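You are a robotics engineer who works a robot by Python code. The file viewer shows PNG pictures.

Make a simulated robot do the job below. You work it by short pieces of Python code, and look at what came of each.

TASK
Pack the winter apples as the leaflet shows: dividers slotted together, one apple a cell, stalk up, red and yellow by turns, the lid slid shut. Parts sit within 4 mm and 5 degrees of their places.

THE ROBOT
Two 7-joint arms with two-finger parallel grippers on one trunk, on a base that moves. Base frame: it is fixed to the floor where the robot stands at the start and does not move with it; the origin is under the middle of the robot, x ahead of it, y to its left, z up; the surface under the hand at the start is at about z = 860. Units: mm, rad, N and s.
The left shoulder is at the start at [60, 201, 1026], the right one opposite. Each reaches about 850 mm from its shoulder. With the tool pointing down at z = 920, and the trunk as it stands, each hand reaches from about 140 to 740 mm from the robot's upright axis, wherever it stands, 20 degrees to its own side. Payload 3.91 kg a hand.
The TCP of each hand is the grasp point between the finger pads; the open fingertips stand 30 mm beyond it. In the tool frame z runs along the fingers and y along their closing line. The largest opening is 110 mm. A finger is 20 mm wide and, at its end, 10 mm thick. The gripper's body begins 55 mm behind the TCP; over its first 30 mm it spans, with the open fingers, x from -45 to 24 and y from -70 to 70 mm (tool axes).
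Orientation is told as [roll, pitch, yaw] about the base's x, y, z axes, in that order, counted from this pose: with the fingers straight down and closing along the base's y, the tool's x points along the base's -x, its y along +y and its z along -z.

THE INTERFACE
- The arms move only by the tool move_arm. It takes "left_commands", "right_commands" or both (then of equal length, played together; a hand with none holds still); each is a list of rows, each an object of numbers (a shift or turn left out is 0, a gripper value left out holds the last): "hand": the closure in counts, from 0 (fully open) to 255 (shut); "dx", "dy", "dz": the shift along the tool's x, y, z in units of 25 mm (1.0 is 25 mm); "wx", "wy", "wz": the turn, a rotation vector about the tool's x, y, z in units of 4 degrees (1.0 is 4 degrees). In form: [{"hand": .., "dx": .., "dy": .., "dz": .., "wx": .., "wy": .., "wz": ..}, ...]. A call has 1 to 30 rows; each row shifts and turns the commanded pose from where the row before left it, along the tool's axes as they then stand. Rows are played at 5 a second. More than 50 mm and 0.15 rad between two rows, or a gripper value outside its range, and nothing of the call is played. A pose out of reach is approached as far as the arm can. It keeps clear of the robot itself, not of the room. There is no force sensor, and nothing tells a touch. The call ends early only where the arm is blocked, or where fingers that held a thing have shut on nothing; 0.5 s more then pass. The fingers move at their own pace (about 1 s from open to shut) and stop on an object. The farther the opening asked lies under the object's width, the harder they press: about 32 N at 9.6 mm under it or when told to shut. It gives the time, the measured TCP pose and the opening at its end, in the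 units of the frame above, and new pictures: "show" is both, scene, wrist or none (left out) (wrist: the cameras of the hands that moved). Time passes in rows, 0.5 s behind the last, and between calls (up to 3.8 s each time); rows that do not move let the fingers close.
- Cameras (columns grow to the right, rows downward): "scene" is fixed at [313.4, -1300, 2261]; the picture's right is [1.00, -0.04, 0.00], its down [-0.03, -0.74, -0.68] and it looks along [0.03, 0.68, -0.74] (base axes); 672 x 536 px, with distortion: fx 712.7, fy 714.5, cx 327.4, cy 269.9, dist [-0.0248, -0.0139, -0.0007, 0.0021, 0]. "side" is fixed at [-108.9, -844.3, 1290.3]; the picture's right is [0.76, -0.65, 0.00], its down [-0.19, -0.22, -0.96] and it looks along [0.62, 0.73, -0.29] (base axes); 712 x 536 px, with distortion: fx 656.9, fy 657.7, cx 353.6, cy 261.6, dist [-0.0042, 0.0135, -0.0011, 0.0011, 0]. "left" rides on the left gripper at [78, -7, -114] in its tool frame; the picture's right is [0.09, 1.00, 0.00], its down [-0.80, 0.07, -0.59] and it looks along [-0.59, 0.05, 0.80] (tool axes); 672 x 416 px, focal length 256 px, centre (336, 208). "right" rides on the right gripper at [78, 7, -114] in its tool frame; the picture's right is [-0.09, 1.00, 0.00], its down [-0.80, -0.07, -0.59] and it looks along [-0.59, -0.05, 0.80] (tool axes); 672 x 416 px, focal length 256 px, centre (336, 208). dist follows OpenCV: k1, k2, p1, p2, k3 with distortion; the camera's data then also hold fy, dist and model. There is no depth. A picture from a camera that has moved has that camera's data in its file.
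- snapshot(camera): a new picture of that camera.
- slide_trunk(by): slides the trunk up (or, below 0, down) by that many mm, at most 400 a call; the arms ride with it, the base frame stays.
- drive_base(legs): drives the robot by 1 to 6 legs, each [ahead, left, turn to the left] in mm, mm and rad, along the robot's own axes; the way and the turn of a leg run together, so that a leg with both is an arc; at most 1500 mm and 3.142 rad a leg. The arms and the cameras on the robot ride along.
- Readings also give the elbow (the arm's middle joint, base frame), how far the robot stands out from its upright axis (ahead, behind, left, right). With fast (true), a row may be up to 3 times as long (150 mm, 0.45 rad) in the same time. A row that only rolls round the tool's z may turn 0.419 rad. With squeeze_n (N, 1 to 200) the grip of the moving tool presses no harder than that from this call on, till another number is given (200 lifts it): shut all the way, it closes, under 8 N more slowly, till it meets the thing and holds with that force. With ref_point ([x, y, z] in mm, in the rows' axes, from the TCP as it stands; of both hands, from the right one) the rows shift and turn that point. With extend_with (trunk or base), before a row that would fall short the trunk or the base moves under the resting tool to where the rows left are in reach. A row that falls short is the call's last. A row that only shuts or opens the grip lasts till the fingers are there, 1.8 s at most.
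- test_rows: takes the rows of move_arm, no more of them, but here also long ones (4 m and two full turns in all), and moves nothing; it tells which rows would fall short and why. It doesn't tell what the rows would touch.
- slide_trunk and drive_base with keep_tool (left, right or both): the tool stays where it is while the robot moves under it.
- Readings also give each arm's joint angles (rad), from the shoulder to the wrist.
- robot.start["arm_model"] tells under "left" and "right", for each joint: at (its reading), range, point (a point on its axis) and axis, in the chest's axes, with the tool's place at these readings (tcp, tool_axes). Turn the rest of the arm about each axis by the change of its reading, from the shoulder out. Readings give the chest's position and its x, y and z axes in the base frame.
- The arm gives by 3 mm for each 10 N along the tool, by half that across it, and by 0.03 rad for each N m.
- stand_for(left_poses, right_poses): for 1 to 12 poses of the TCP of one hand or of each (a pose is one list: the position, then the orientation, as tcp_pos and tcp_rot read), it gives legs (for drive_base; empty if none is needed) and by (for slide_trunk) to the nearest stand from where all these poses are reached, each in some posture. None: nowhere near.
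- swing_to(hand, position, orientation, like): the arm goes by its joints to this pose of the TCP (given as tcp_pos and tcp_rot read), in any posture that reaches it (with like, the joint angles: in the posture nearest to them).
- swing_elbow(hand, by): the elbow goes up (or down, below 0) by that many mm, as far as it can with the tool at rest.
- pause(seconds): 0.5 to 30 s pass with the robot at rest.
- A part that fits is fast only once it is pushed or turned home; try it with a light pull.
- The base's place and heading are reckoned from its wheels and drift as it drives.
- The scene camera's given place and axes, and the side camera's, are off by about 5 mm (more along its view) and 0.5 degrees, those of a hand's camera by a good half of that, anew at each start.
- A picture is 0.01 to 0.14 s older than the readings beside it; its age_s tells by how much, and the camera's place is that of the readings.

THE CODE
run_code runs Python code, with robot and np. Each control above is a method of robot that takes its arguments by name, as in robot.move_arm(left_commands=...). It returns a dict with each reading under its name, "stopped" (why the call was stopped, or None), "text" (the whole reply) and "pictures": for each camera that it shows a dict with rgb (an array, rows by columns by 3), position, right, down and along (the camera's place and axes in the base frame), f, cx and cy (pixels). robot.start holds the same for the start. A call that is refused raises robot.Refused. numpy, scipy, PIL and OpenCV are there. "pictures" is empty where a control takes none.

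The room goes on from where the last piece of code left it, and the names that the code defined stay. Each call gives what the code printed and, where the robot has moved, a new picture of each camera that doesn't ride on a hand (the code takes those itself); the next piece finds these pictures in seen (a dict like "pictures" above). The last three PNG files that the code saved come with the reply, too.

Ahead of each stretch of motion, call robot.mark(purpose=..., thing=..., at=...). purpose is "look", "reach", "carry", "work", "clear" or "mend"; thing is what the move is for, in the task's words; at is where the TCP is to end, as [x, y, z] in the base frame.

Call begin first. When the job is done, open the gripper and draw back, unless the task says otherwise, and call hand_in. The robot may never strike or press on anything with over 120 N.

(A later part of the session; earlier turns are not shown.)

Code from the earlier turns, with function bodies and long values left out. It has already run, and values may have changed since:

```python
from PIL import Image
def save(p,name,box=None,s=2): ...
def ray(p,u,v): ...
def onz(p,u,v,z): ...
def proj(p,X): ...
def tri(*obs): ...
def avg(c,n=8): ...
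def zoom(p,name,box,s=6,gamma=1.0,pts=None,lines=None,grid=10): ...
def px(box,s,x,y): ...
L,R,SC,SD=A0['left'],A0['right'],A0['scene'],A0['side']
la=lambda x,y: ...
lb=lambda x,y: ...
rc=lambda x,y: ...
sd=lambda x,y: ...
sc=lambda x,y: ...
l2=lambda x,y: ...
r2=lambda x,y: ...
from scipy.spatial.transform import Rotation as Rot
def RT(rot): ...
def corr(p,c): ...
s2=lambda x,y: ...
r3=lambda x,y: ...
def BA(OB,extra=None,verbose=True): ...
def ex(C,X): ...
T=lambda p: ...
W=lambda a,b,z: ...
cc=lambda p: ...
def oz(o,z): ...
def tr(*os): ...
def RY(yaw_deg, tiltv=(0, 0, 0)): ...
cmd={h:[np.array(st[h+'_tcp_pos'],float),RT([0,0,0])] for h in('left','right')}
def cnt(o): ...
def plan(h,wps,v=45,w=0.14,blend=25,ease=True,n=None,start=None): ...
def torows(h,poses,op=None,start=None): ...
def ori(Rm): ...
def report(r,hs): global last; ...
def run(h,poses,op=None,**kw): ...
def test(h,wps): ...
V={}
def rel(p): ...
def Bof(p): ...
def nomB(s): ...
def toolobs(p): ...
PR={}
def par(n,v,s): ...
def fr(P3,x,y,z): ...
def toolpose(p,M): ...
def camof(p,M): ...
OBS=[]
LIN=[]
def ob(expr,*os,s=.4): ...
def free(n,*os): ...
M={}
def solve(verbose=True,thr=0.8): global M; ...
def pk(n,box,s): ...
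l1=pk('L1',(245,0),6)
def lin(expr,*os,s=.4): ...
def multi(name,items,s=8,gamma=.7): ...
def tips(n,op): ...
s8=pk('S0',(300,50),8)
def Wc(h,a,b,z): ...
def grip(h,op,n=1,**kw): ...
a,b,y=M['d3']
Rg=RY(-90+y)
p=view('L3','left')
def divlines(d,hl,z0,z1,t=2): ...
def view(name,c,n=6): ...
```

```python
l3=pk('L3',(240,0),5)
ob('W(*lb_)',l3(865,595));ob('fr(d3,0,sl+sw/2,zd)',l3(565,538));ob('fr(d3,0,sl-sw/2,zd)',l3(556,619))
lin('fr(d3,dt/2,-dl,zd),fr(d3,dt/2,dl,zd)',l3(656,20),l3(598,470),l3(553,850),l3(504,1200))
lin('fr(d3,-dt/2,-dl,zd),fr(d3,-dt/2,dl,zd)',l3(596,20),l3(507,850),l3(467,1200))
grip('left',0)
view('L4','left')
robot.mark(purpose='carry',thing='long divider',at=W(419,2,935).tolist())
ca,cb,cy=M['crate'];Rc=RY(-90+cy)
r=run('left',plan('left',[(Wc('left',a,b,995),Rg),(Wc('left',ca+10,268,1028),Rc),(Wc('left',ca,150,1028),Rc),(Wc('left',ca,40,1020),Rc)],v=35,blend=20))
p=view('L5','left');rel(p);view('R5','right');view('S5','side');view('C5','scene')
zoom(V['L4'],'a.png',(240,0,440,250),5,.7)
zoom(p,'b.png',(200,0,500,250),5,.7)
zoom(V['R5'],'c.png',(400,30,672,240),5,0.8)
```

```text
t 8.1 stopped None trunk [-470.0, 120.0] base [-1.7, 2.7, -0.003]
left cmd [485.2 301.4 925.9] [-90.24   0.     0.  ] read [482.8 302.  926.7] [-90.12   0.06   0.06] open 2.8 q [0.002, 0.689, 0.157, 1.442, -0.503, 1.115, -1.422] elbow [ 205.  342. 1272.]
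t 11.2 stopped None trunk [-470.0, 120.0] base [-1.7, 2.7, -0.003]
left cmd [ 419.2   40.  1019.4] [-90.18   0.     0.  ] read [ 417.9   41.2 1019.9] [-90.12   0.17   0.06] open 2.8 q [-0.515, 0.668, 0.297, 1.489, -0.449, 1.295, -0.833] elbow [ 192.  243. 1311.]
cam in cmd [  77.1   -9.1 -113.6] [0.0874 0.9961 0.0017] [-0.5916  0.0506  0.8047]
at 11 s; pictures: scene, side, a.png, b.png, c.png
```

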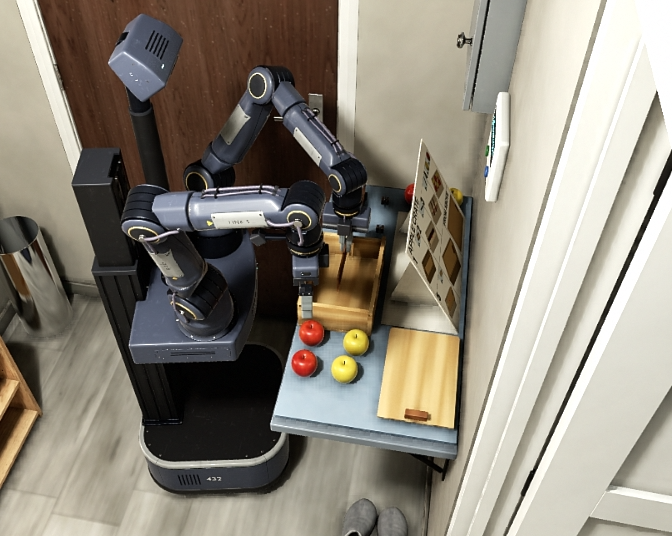

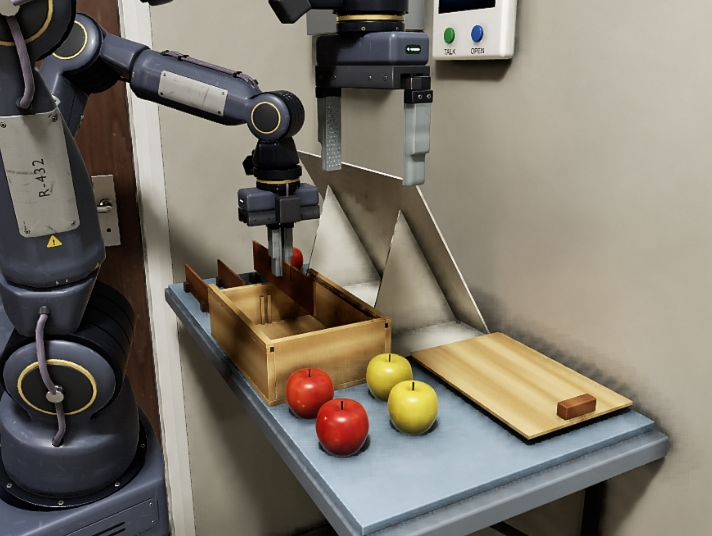

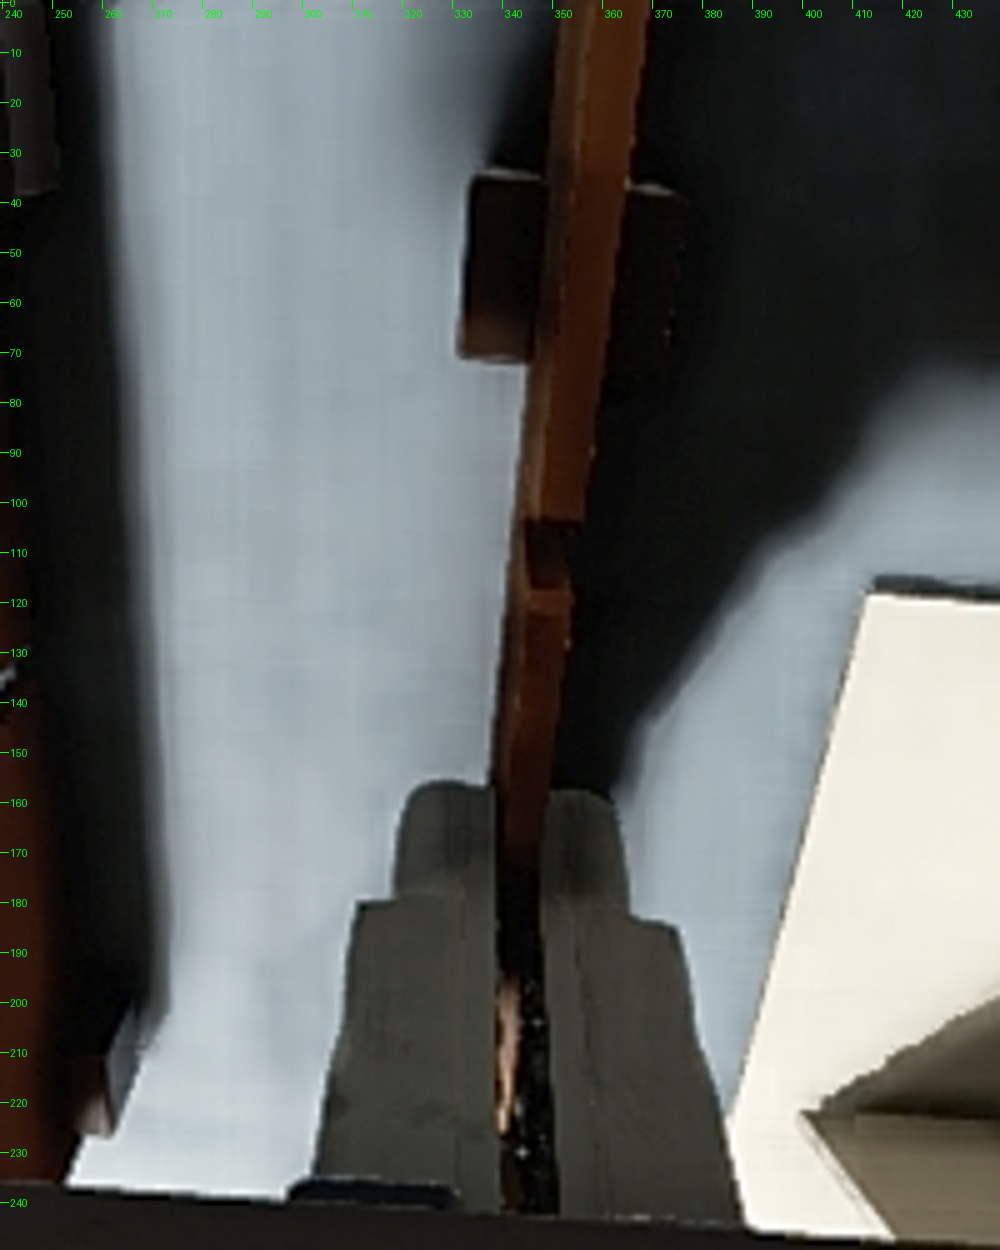

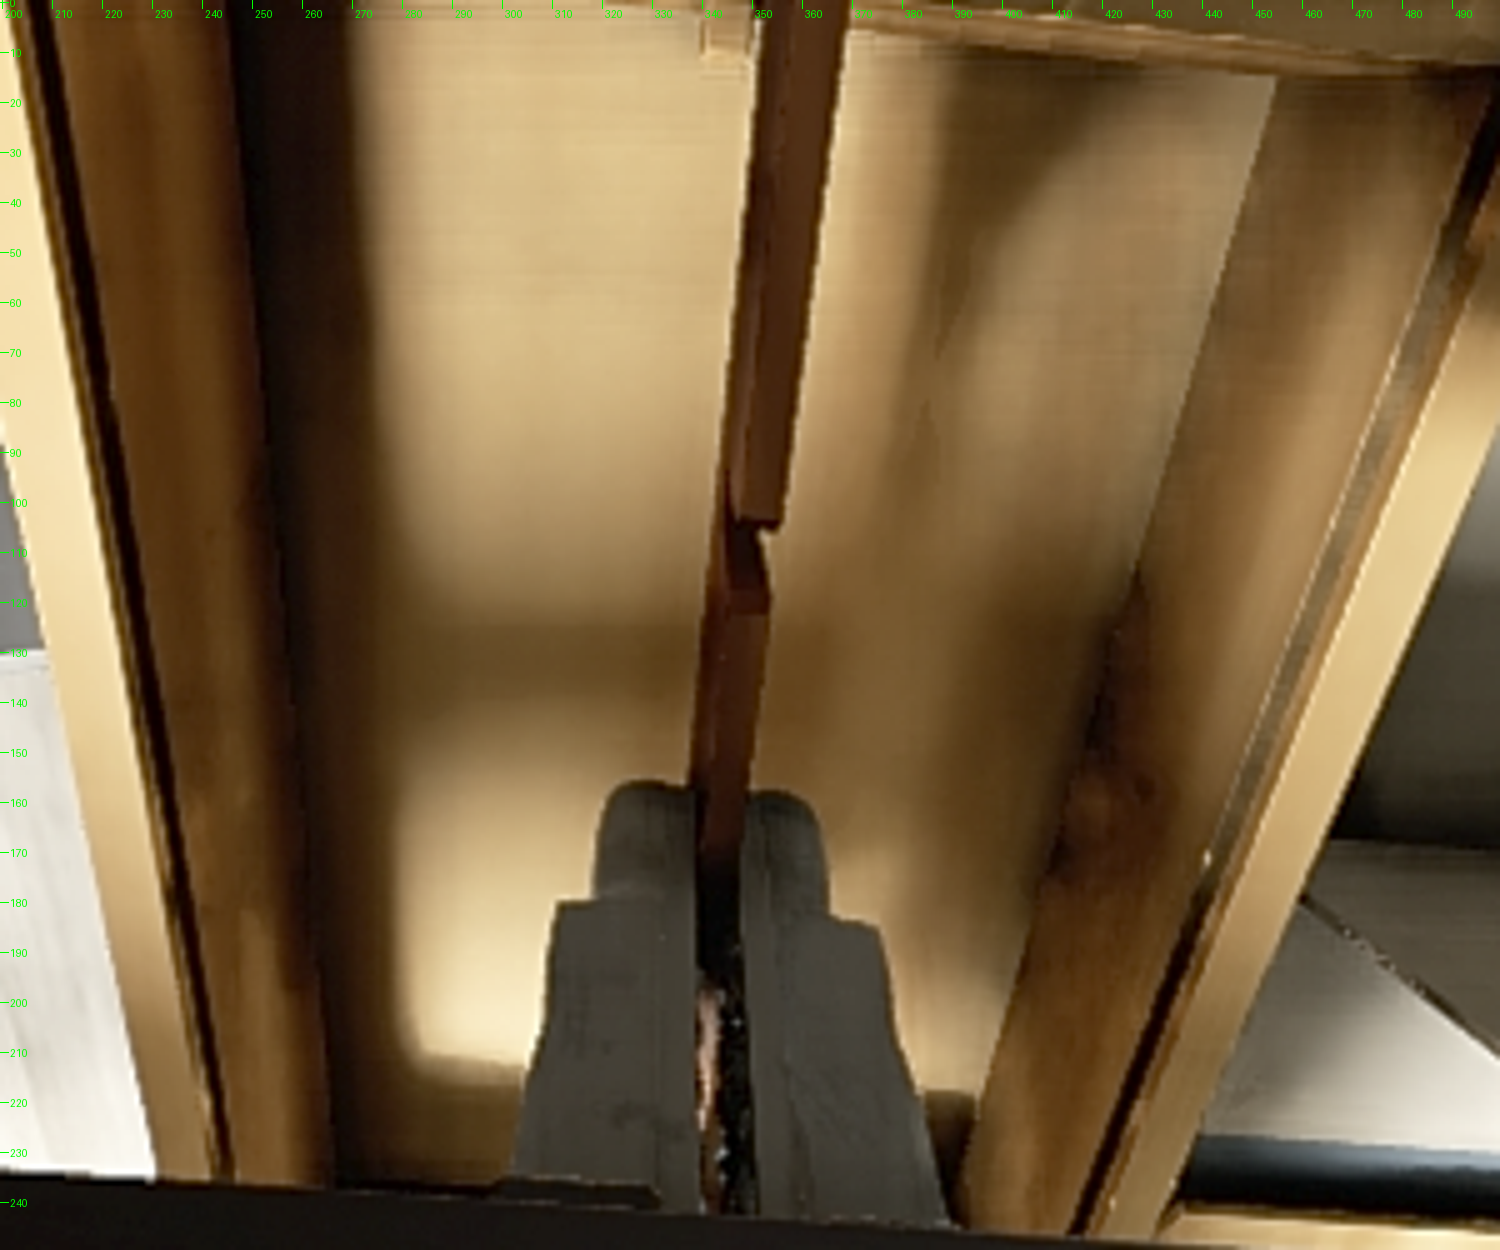

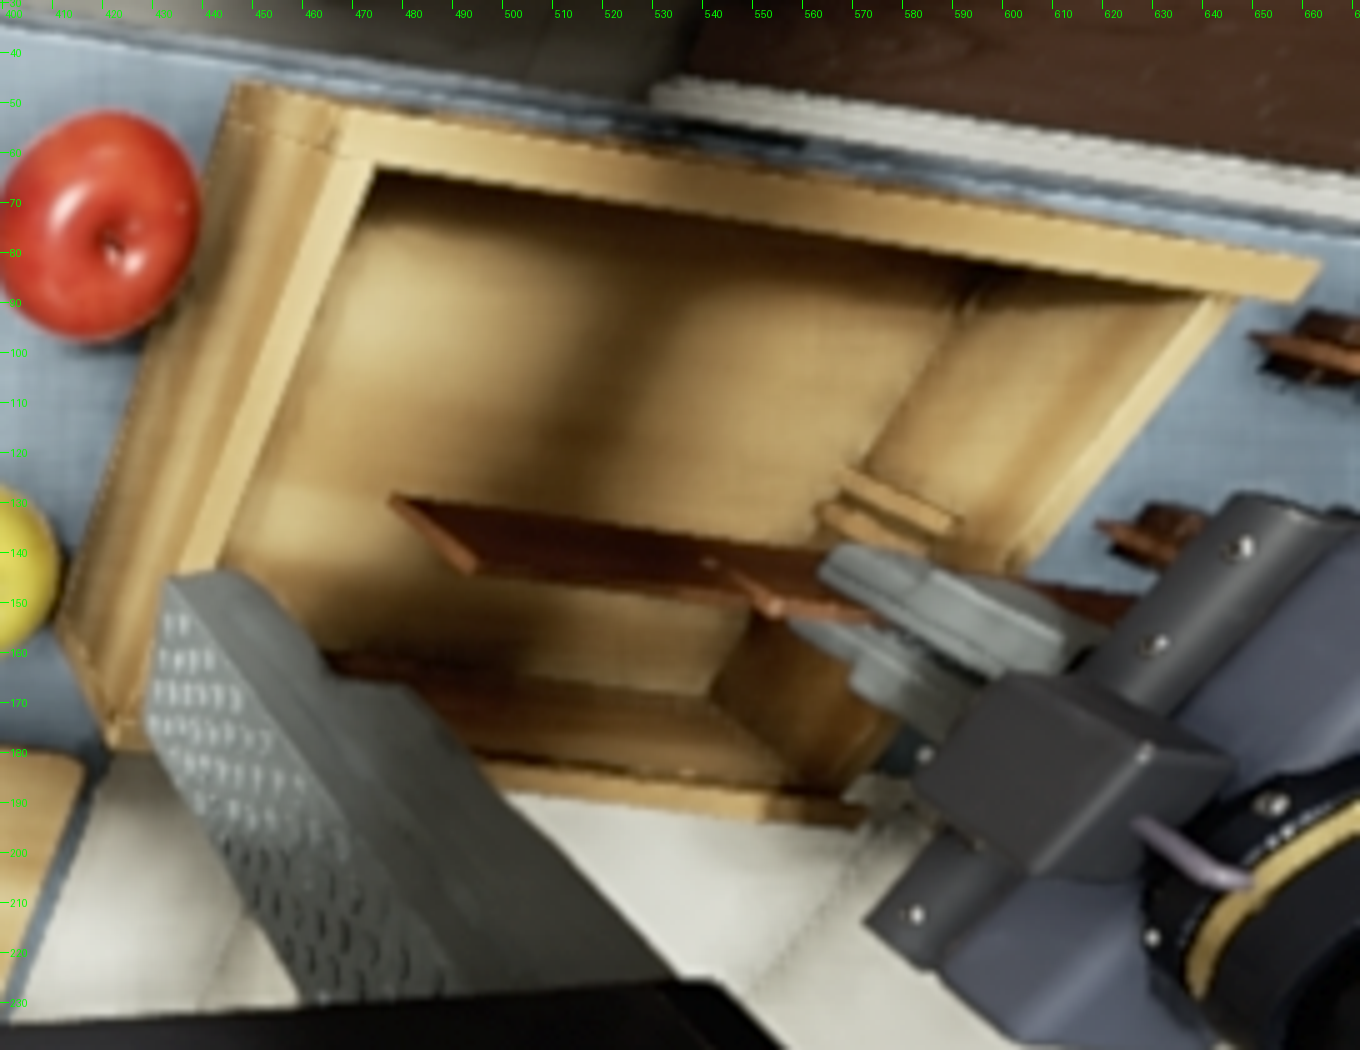

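```python
from scipy.ndimage import map_coordinates,gaussian_filter1d
def ev(expr):
    env=dict(M,W=W,fr=fr,np=np)
    for k in PR:
        if k not in env: env[k]=PR[k][0] if len(PR[k][0])>1 else PR[k][0][0]
    def tl(n,*q):
        c,Rm=toolpose(V[n],M);return c+Rm@np.array(q)
    env['tl']=tl;env['hd']=lambda n,g,*q: tl(n,*(g[:3]+Rot.from_rotvec(np.radians(g[3:])).apply(q)))
    return np.array(eval(expr,env))
def edge(n,expr,t0,t1,sign=0,rad=2.5,m=5,add=True,s=.4):
    p=V[n];c=camof(p,M);A,B=ev(expr);g=p['rgb'].astype(float);out=[];offs=[]
    for t in np.linspace(t0,t1,m):
        q=proj(c,[A+(B-A)*t,A+(B-A)*(t+.01)]);d=q[1]-q[0];d/=np.linalg.norm(d);nn=np.array([-d[1],d[0]]);o=np.arange(-rad-2,rad+2.01,.1)
        if not(2<q[0,0]<g.shape[1]-3 and 2<q[0,1]<g.shape[0]-3): continue
        Pq=q[0]+o[:,None,None]*nn+np.arange(-3,3.1,.5)[None,:,None]*d
        prof=np.stack([map_coordinates(g[...,k],[Pq[...,1],Pq[...,0]],order=1,mode='nearest').mean(1) for k in range(3)],1)
        gr=gaussian_filter1d(prof,5,axis=0,order=1);sc_=np.linalg.norm(gr,axis=1) if sign==0 else sign*gr.sum(1)
        sc_[np.abs(o)>rad]=-1e9;i=sc_.argmax()
        if abs(o[i])>rad-.15: continue
        out.append((p,*(q[0]+o[i]*nn)));offs.append(round(o[i],1))
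    print(n,expr,np.array(offs))
    if add and out: lin(expr,*out,s=s)
edge('L5','fr(crate,-hw,-hl,zt),fr(crate,-hw,hl,zt)',.42,.75)
edge('L5','fr(crate,hw,-hl,zt),fr(crate,hw,hl,zt)',.45,.78)
edge('L5','fr(crate,-hw+lip,-hl,zt),fr(crate,-hw+lip,hl,zt)',.42,.85,rad=2)
edge('L5','fr(crate,hw-lip,-hl,zt),fr(crate,hw-lip,hl,zt)',.45,.78,rad=2)
edge('L5','fr(crate,hw-t,-hl,zf),fr(crate,hw-t,hl,zf)',.75,.93,rad=3)
edge('L5','fr(crate,-hw,hl-t,zf),fr(crate,hw,hl-t,zf)',.65,.85,rad=3,m=3)
for n,t0,t1 in(('L0',.05,.95),('L1',.5,.95),('R0',.1,.9)):
    edge(n,'fr(crate,-hw,-hl,zt),fr(crate,-hw,hl,zt)',t0,t1);edge(n,'fr(crate,hw,-hl,zt),fr(crate,hw,hl,zt)',.6,.95,rad=1.8)
edge('L0','fr(crate,-hw,-hl,zt),fr(crate,hw,-hl,zt)',.1,.9);edge('L0','fr(crate,-hw,-hl+t,zt),fr(crate,hw,-hl+t,zt)',.1,.9)
edge('L0','fr(crate,-hw,hl,ze),fr(crate,hw,hl,ze)',.15,.8);edge('L1','fr(crate,-hw,hl,ze),fr(crate,hw,hl,ze)',.1,.9);edge('L1','fr(crate,-hw,hl-t,ze),fr(crate,hw,hl-t,ze)',.1,.9)
par('g3',[0,0,5,0,0,0],[1,.3,1,.5,1,.3])
l5=pk('L5',(200,0),5);r5=pk('R5',(400,30),5)
ob("hd('L5',g3,sl+sw/2,0,0)",l5(760,520));ob("hd('L5',g3,sl-sw/2,0,0)",l5(748,611))
ob("hd('L5',g3,-dl,0,0)",r5(475,569));ob("hd('L5',g3,-dl,0,zd-z0)",r5(390,496));ob("hd('L5',g3,-sl,0,0)",r5(772,605))
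for e,(x,y) in zip(('-scr[3]','-scr[2]','scr[3]'),[(1240,548),(1155,644),(915,914)]): ob("tl('L5',-scr[0],%s,scr[1])"%e,r5(x,y))
for e,(x,y) in (('fr(crate,-hw+lip,-hl+t,zt)',(377,165)),('fr(crate,-hw,hl,zt)',(1324,261)),('fr(crate,-hw,-hl,zt)',(344,107)),('fr(crate,hw,-hl,zt)',(110,750)),('fr(crate,hw-t,hl-t,zf)',(706,694))): ob(e,r5(x,y))
edge('L5',"hd('L5',g3,0,dt/2,0),hd('L5',g3,100,dt/2,0)",.5,.75)
edge('L5',"hd('L5',g3,0,-dt/2,zd-z0),hd('L5',g3,100,-dt/2,zd-z0)",.1,.75)
solve(['cam_left','cam_right','z0','zd','zt','ze','zf','crate','hl','hw','t','lip','dl','ds','dt','sl','sw','d1','d2','d3','off_left','g3','v_L5','v_L3'],thr=1.)
```

```text
L5 fr(crate,-hw,-hl,zt),fr(crate,-hw,hl,zt) [0.2 0.3 0.5 0.4 0.4]
L5 fr(crate,hw,-hl,zt),fr(crate,hw,hl,zt) [2.3]
L5 fr(crate,-hw+lip,-hl,zt),fr(crate,-hw+lip,hl,zt) [0.1 0.3 0.5 0.7 0.9]
L5 fr(crate,hw-lip,-hl,zt),fr(crate,hw-lip,hl,zt) [-0.9]
L5 fr(crate,hw-t,-hl,zf),fr(crate,hw-t,hl,zf) [2.6 2.7 2.8]
L5 fr(crate,-hw,hl-t,zf),fr(crate,hw,hl-t,zf) [-0.9]
L0 fr(crate,-hw,-hl,zt),fr(crate,-hw,hl,zt) [-0.2 -0.  -0.1 -0.3 -0.3]
L0 fr(crate,hw,-hl,zt),fr(crate,hw,hl,zt) [0.6 0.6 0.5 0.3 0.3]
L1 fr(crate,-hw,-hl,zt),fr(crate,-hw,hl,zt) [-1.  -1.1 -1.1 -1.  -1.7]
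L1 fr(crate,hw,-hl,zt),fr(crate,hw,hl,zt) [0.3 0.4 0.4 0.4 0. ]
R0 fr(crate,-hw,-hl,zt),fr(crate,-hw,hl,zt) [-0.2 -0.  -0.1 -0.2 -0. ]
R0 fr(crate,hw,-hl,zt),fr(crate,hw,hl,zt) [0.1 0.2 0.1 0.1 0.1]
L0 fr(crate,-hw,-hl,zt),fr(crate,hw,-hl,zt) [0.3 0.4 0.2 0.4 0.4]
L0 fr(crate,-hw,-hl+t,zt),fr(crate,hw,-hl+t,zt) [0.8 0.5 0.5 0.7 0.8]
L0 fr(crate,-hw,hl,ze),fr(crate,hw,hl,ze) [-0.5 -0.5 -0.5 -0.5 -0.4]
L1 fr(crate,-hw,hl,ze),fr(crate,hw,hl,ze) [ 0.2 -0.   0.1  0.2  0.2]
L1 fr(crate,-hw,hl-t,ze),fr(crate,hw,hl-t,ze) [-0.3 -0.5 -0.5 -0.5 -0.6]
L5 hd('L5',g3,0,dt/2,0),hd('L5',g3,100,dt/2,0) [1.4 1.4 1.5 1.6 1.7]
L5 hd('L5',g3,0,-dt/2,zd-z0),hd('L5',g3,100,-dt/2,zd-z0) [-1.1 -1.4 -1.2 -1.3 -1.1]
cam_left [-2.46  0.97  5.68  0.06 -0.13 -0.05] +- [0.1 0.6 0.9 0.1 0.1 0.1]
cam_right [ 0.81  1.74  7.17 -0.4  -0.37  0.07] +- [0.1 0.6 0.9 0.1 0.1 0.1]
off_left [-0.99  0.25  0.43] +- [0.4 0.4 0.4]
z0 [872.81] +- [1.2]
zt [959.75] +- [1.]
ze [947.28] +- [1.1]
zf [881.6] +- [1.2]
zd [921.26] +- [1.1]
crate [418.44   2.14  -0.14] +- [0.3 0.3 0.1]
hl [132.86] +- [0.2]
hw [90.64] +- [0.2]
t [10.26] +- [0.1]
lip [9.97] +- [0.1]
d3 [484.53 301.38  -0.12] +- [0.4 0.5 0.1]
d1 [354.58 311.53  -0.22] +- [0.5 0.5 0.2]
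d2 [419.79 311.78  -0.13] +- [0.4 0.9 0.2]
dl [122.02] +- [0.4]
ds [79.76] +- [0.4]
dt [4.17] +- [0.1]
sl [40.74] +- [0.3]
sw [7.01] +- [0.2]
g3 [ 0.84 -0.2   5.01 -0.16 -0.18  0.05] +- [0.3 0.1 0.9 0.2 0.6 0.1]
v_L3 [-0.24  0.19  0.08  0.04 -0.01  0.03] +- [0.3 0.3 0.4 0.1 0.1 0.1]
v_L5 [-0.65  0.24 -0.36  0.03  0.05  0.04] +- [0.3 0.3 0.3 0.1 0.1 0.1]
  res fr(crate,hw,-hl,zt) R0 [ 1.  -0.6]
  res fr(crate,hw-t,hl-t,zf) S0 [-0.4 -1.1]
  res fr(crate,hw-lip,hl,zt) R0 [1.1 0.4]
  res fr(crate,-hw+t,hl,ze) L1 [-2.  -0.3]
  res fr(crate,-hw+t,hl-t,ze) L1 [-2.4 -0.2]
  res fr(crate,-hw,hl,z0) L1 [-1.3  0.1]
  res fr(crate,hw,-hl,z0) R0 [-1.4  0.7]
  res fr(d3,0,-sl+sw/2,zd) L2 [ 0.2 -1.4]
  res fr(d3,0,-sl,zd) R0 [-0.9  0.5]
  res fr(d3,0,-sl,zd) S0 [0.9 0.8]
  res fr(crate,-hw,-hl,zt) R5 [1.8 0.6]
  lres fr(crate,hw-lip,-hl,zt),fr(crate,hw-lip,hl,zt) L5 [-2.7]
at 11 s; pictures: none, as the robot has not moved
```

```python
OBS[:]=[o for o in OBS if not(o[2]['name']=='L1' and o[0] in('fr(crate,-hw+t,hl,ze)','fr(crate,-hw+t,hl-t,ze)'))]
LIN[:]=[o for o in LIN if not(o[2]['name']=='L5' and o[0].startswith('fr(crate,hw'))]
edge('L5','fr(crate,hw,-hl,zt),fr(crate,hw,hl,zt)',.45,.75)
edge('L5','fr(crate,hw-t,-hl,zf),fr(crate,hw-t,hl,zf)',.75,.93)
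ob('fr(crate,hw-t,hl-t,zf)',l5(1277,77))
solve(['zd','zt','ze','zf','crate','hl','hw','t','dl','off_left','g3','v_L5'],thr=1.5)
def gR(g): return Rot.from_rotvec(np.radians(g[3:])).as_matrix()
def target(n,g,pos,Rm):
    """command that puts the held part's frame at pos,Rm, using view n as the reference"""
    c,Rt=toolpose(V[n],M);c0,Rc0=V[n]['cmd'];Rw=Rm@gR(g).T;pw=pos-Rw@g[:3]
    return pw-(c-c0),Rc0@Rt.T@Rw
ca,cb,cy=M['crate'];hd_=M['zd']-M['z0']
tg=lambda zb:target('L5',M['g3'],W(ca,cb,zb+hd_),RY(-90+cy))
print(T(tg(962)[0]),ori(tg(962)[1]))
r=run('left',plan('left',[tg(965),tg(961)],v=20,blend=3))
p=view('L6','left');view('R6','right');view('S6','side');view('C6','scene')
def over(n,name,box,s,exprs,gamma=.7):
    zoom(camof(V[n],M),name,box,s,gamma,pts=np.vstack([np.atleast_2d(ev(e)) for e in exprs]) if exprs else None)
ex_=["[hd('L6',g3,x,0,z) for x in(-dl,dl) for z in (0,zd-z0)]","[fr(crate,x,y,zt) for x in(-hw,-40,-20,20,40,hw) for y in(-hl,-hl+t)]"]
over('R6','a.png',(420,90,560,190),9,ex_);over('S6','b.png',(230,220,400,360),8,ex_);over('L6','c.png',(200,0,500,250),5,ex_+["[fr(crate,x,y,zt) for x in(-hw,hw) for y in range(-100,100,20)]"])
```

```text
L5 fr(crate,hw,-hl,zt),fr(crate,hw,hl,zt) [0.2 0.2 0.3 0.5 0.6]
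L5 fr(crate,hw-t,-hl,zf),fr(crate,hw-t,hl,zf) [0.3 0.4 0.3 0.4 0.5]
off_left [-0.97  0.25  0.43] +- [0.4 0.4 0.4]
zt [959.85] +- [1.]
ze [947.8] +- [1.1]
zf [881.09] +- [1.2]
zd [921.29] +- [1.1]
crate [418.47   2.18  -0.13] +- [0.3 0.3 0.1]
hl [132.79] +- [0.2]
hw [90.65] +- [0.2]
t [10.07] +- [0.1]
dl [122.1] +- [0.4]
g3 [ 0.82 -0.18  5.02 -0.15 -0.24  0.04] +- [0.3 0.1 0.9 0.2 0.6 0.1]
v_L5 [-0.78  0.35 -0.45  0.04  0.05  0.04] +- [0.3 0.3 0.3 0.1 0.1 0.1]
  res fr(crate,hw,-hl,z0) R0 [-1.4  0.7]
  res fr(crate,-hw,-hl,zt) R5 [1.9 0.7]
[ 420.50423235    1.14087529 1015.38727363] [-90.12   0.21   0.08]
t 12.4 stopped None trunk [-470.0, 120.0] base [-1.7, 2.7, -0.003]
left cmd [ 420.5    1.1 1014.4] [-90.12   0.21   0.08] read [ 420.1    2.  1015.2] [-90.12   0.17   0.06] open 2.8 q [-0.585, 0.744, 0.3, 1.417, -0.45, 1.309, -0.771] elbow [ 208.  216. 1299.]
at 12 s; pictures: scene, side, a.png, b.png, c.png
```

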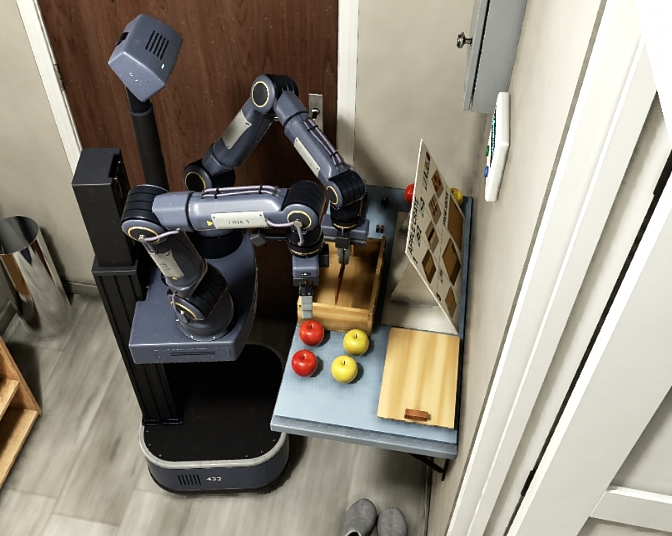

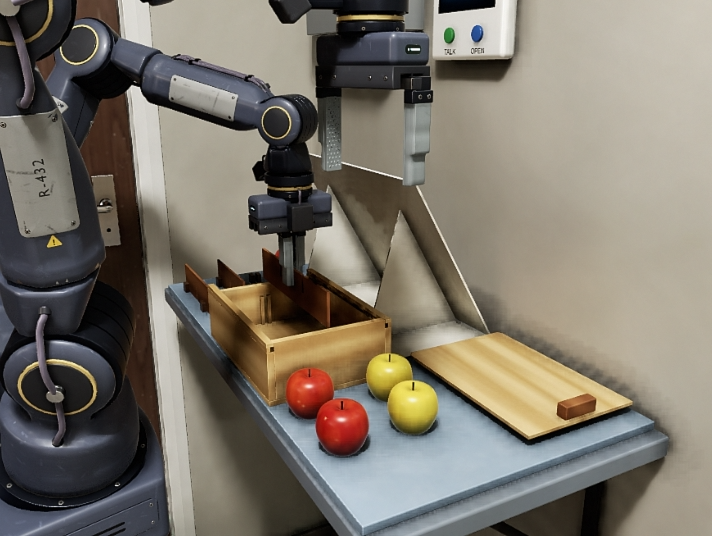

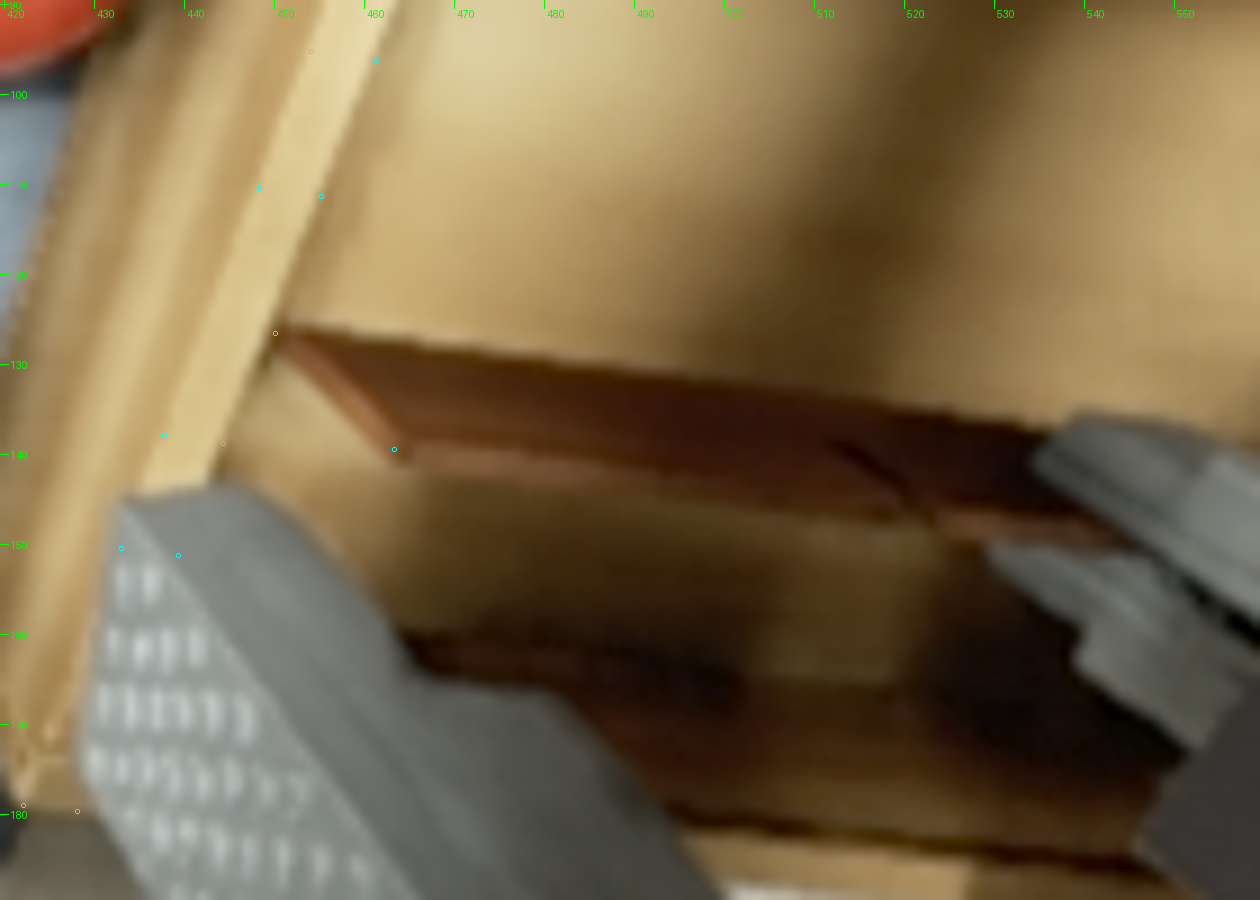

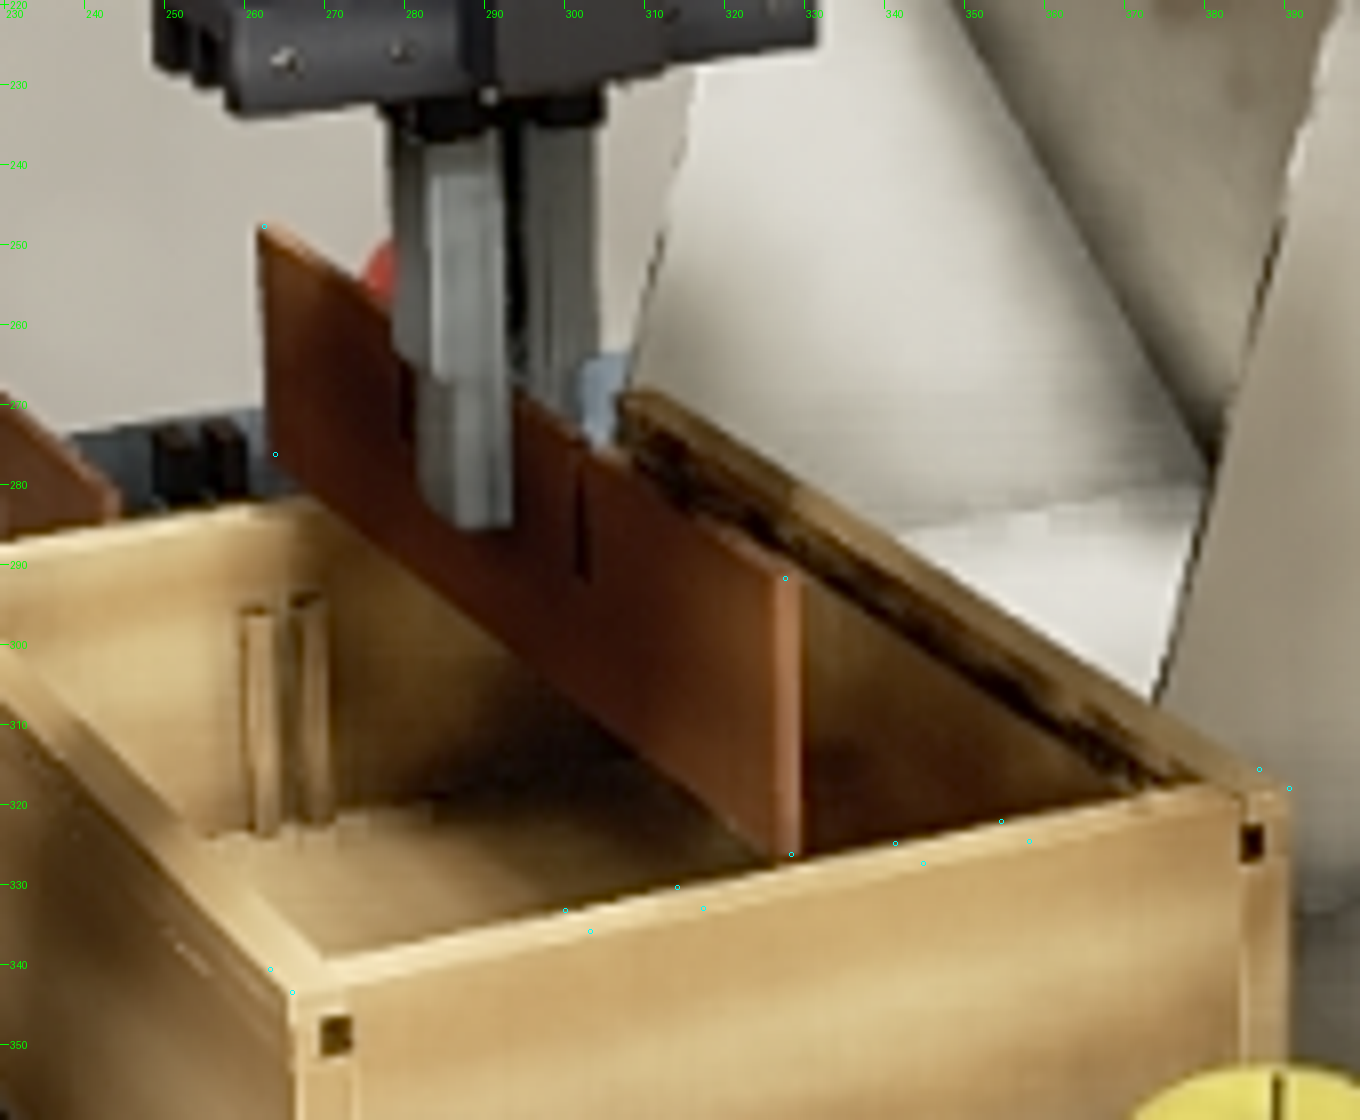

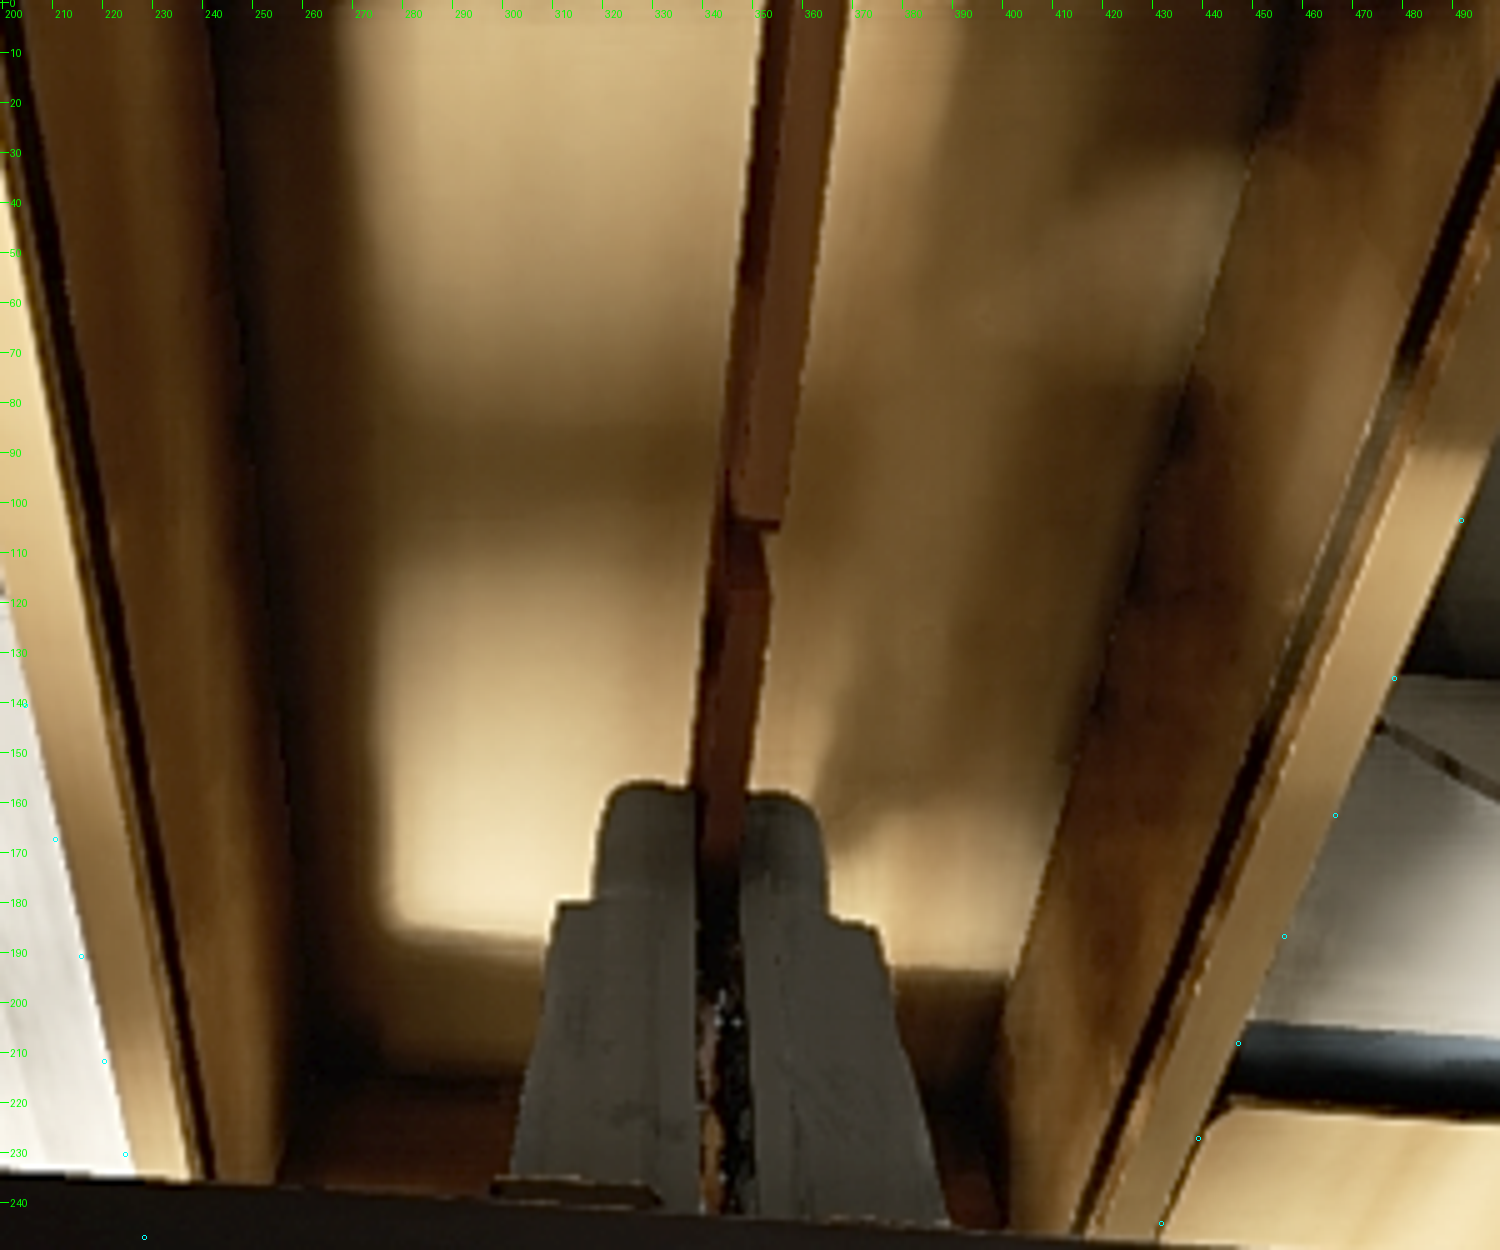

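```python
edge('L6','fr(crate,-hw,-hl,zt),fr(crate,-hw,hl,zt)',.28,.55);edge('L6','fr(crate,hw,-hl,zt),fr(crate,hw,hl,zt)',.58,.72,m=3);edge('L6','fr(crate,hw,-hl,zt),fr(crate,hw,hl,zt)',.3,.35,m=2)
s6=pk('S6',(230,220),8);r6=pk('R6',(420,90),9)
ob("hd('L6',g3,-dl,0,0)",s6(787,578),r6(404,450));ob("hd('L6',g3,-dl,0,zd-z0)",s6(790,856),r6(281,334));ob("hd('L6',g3,dl,0,0)",s6(265,225))
edge('R6','fr(crate,-hw,-hl+t,zt),fr(crate,hw,-hl+t,zt)',.1,.42,sign=0);edge('R6','fr(crate,-hw,-hl,zt),fr(crate,-hw,hl,zt)',.1,.9);edge('R6','fr(crate,-hw,hl,ze),fr(crate,hw,hl,ze)',.1,.25,m=2)
ob('fr(crate,hw,-hl,zt)',s6(1291,788));ob('fr(crate,-hw,-hl,zt)',s6(290,992))
solve(['zd','zt','zf','crate','hl','t','dl','g3','v_L6'],thr=1.5)
print(T(ev("hd('L6',g3,0,0,zd-z0)")))
ca,cb,cy=M['crate'];hd_=M['zd']-M['z0']
tg=lambda zb:target('L6',M['g3'],W(ca,cb,zb+hd_),RY(-90+cy))
r=run('left',plan('left',[tg(960),tg(918)],v=6,blend=0))
p=view('L7','left');view('R7','right');view('S7','side');view('C7','scene')
ex_=["[hd('L7',g3,x,0,z) for x in(-dl,dl) for z in (0,zd-z0)]","[fr(crate,x,y,zt) for x in(-hw,hw) for y in(-hl,hl)]"]
over('S7','b.png',(230,220,400,360),8,ex_);over('L7','c.png',(200,0,500,250),5,ex_+["hd('L7',g3,sl+sw/2,0,0)"])
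```

```text
L6 fr(crate,-hw,-hl,zt),fr(crate,-hw,hl,zt) [0.9 1.  0.9 1.  1.2]
L6 fr(crate,hw,-hl,zt),fr(crate,hw,hl,zt) [-0.2 -0.1 -0. ]
L6 fr(crate,hw,-hl,zt),fr(crate,hw,hl,zt) [-0.4 -0.3]
R6 fr(crate,-hw,-hl+t,zt),fr(crate,hw,-hl+t,zt) [-0.1  0.4  0.5  0.4  0.4]
R6 fr(crate,-hw,-hl,zt),fr(crate,-hw,hl,zt) [-0.3  0.1 -0.1 -0.2 -0.2]
R6 fr(crate,-hw,hl,ze),fr(crate,hw,hl,ze) [0.5 0.4]
zt [959.85] +- [0.9]
zf [880.96] +- [1.1]
zd [921.59] +- [1.]
crate [418.58   2.2   -0.14] +- [0.3 0.3 0.1]
hl [132.97] +- [0.2]
t [10.04] +- [0.1]
dl [121.86] +- [0.4]
g3 [ 0.93 -0.11  5.13 -0.15 -0.03 -0.03] +- [0.3 0.1 0.8 0.2 0.2 0.1]
v_L6 [-0.06  0.27  0.42 -0.06  0.05  0.  ] +- [0.3 0.4 0.3 0.1 0.1 0.1]
  res fr(crate,hw,-hl,z0) R0 [-1.4  0.7]
  res fr(crate,-hw,-hl,zt) R5 [1.8 0.6]
[419.31800025   2.5992858  961.44626389]
t 14.6 stopped None trunk [-470.0, 120.0] base [-1.7, 2.7, -0.003]
left cmd [419.8   0.8 970.9] [-90.17   0.11   0.11] read [417.1   2.7 970.9] [-90.12   0.06   0.06] open 2.8 q [-0.569, 0.789, 0.281, 1.496, -0.476, 1.189, -0.747] elbow [ 222.  215. 1296.]
at 15 s; pictures: scene, side, b.png, c.png
```

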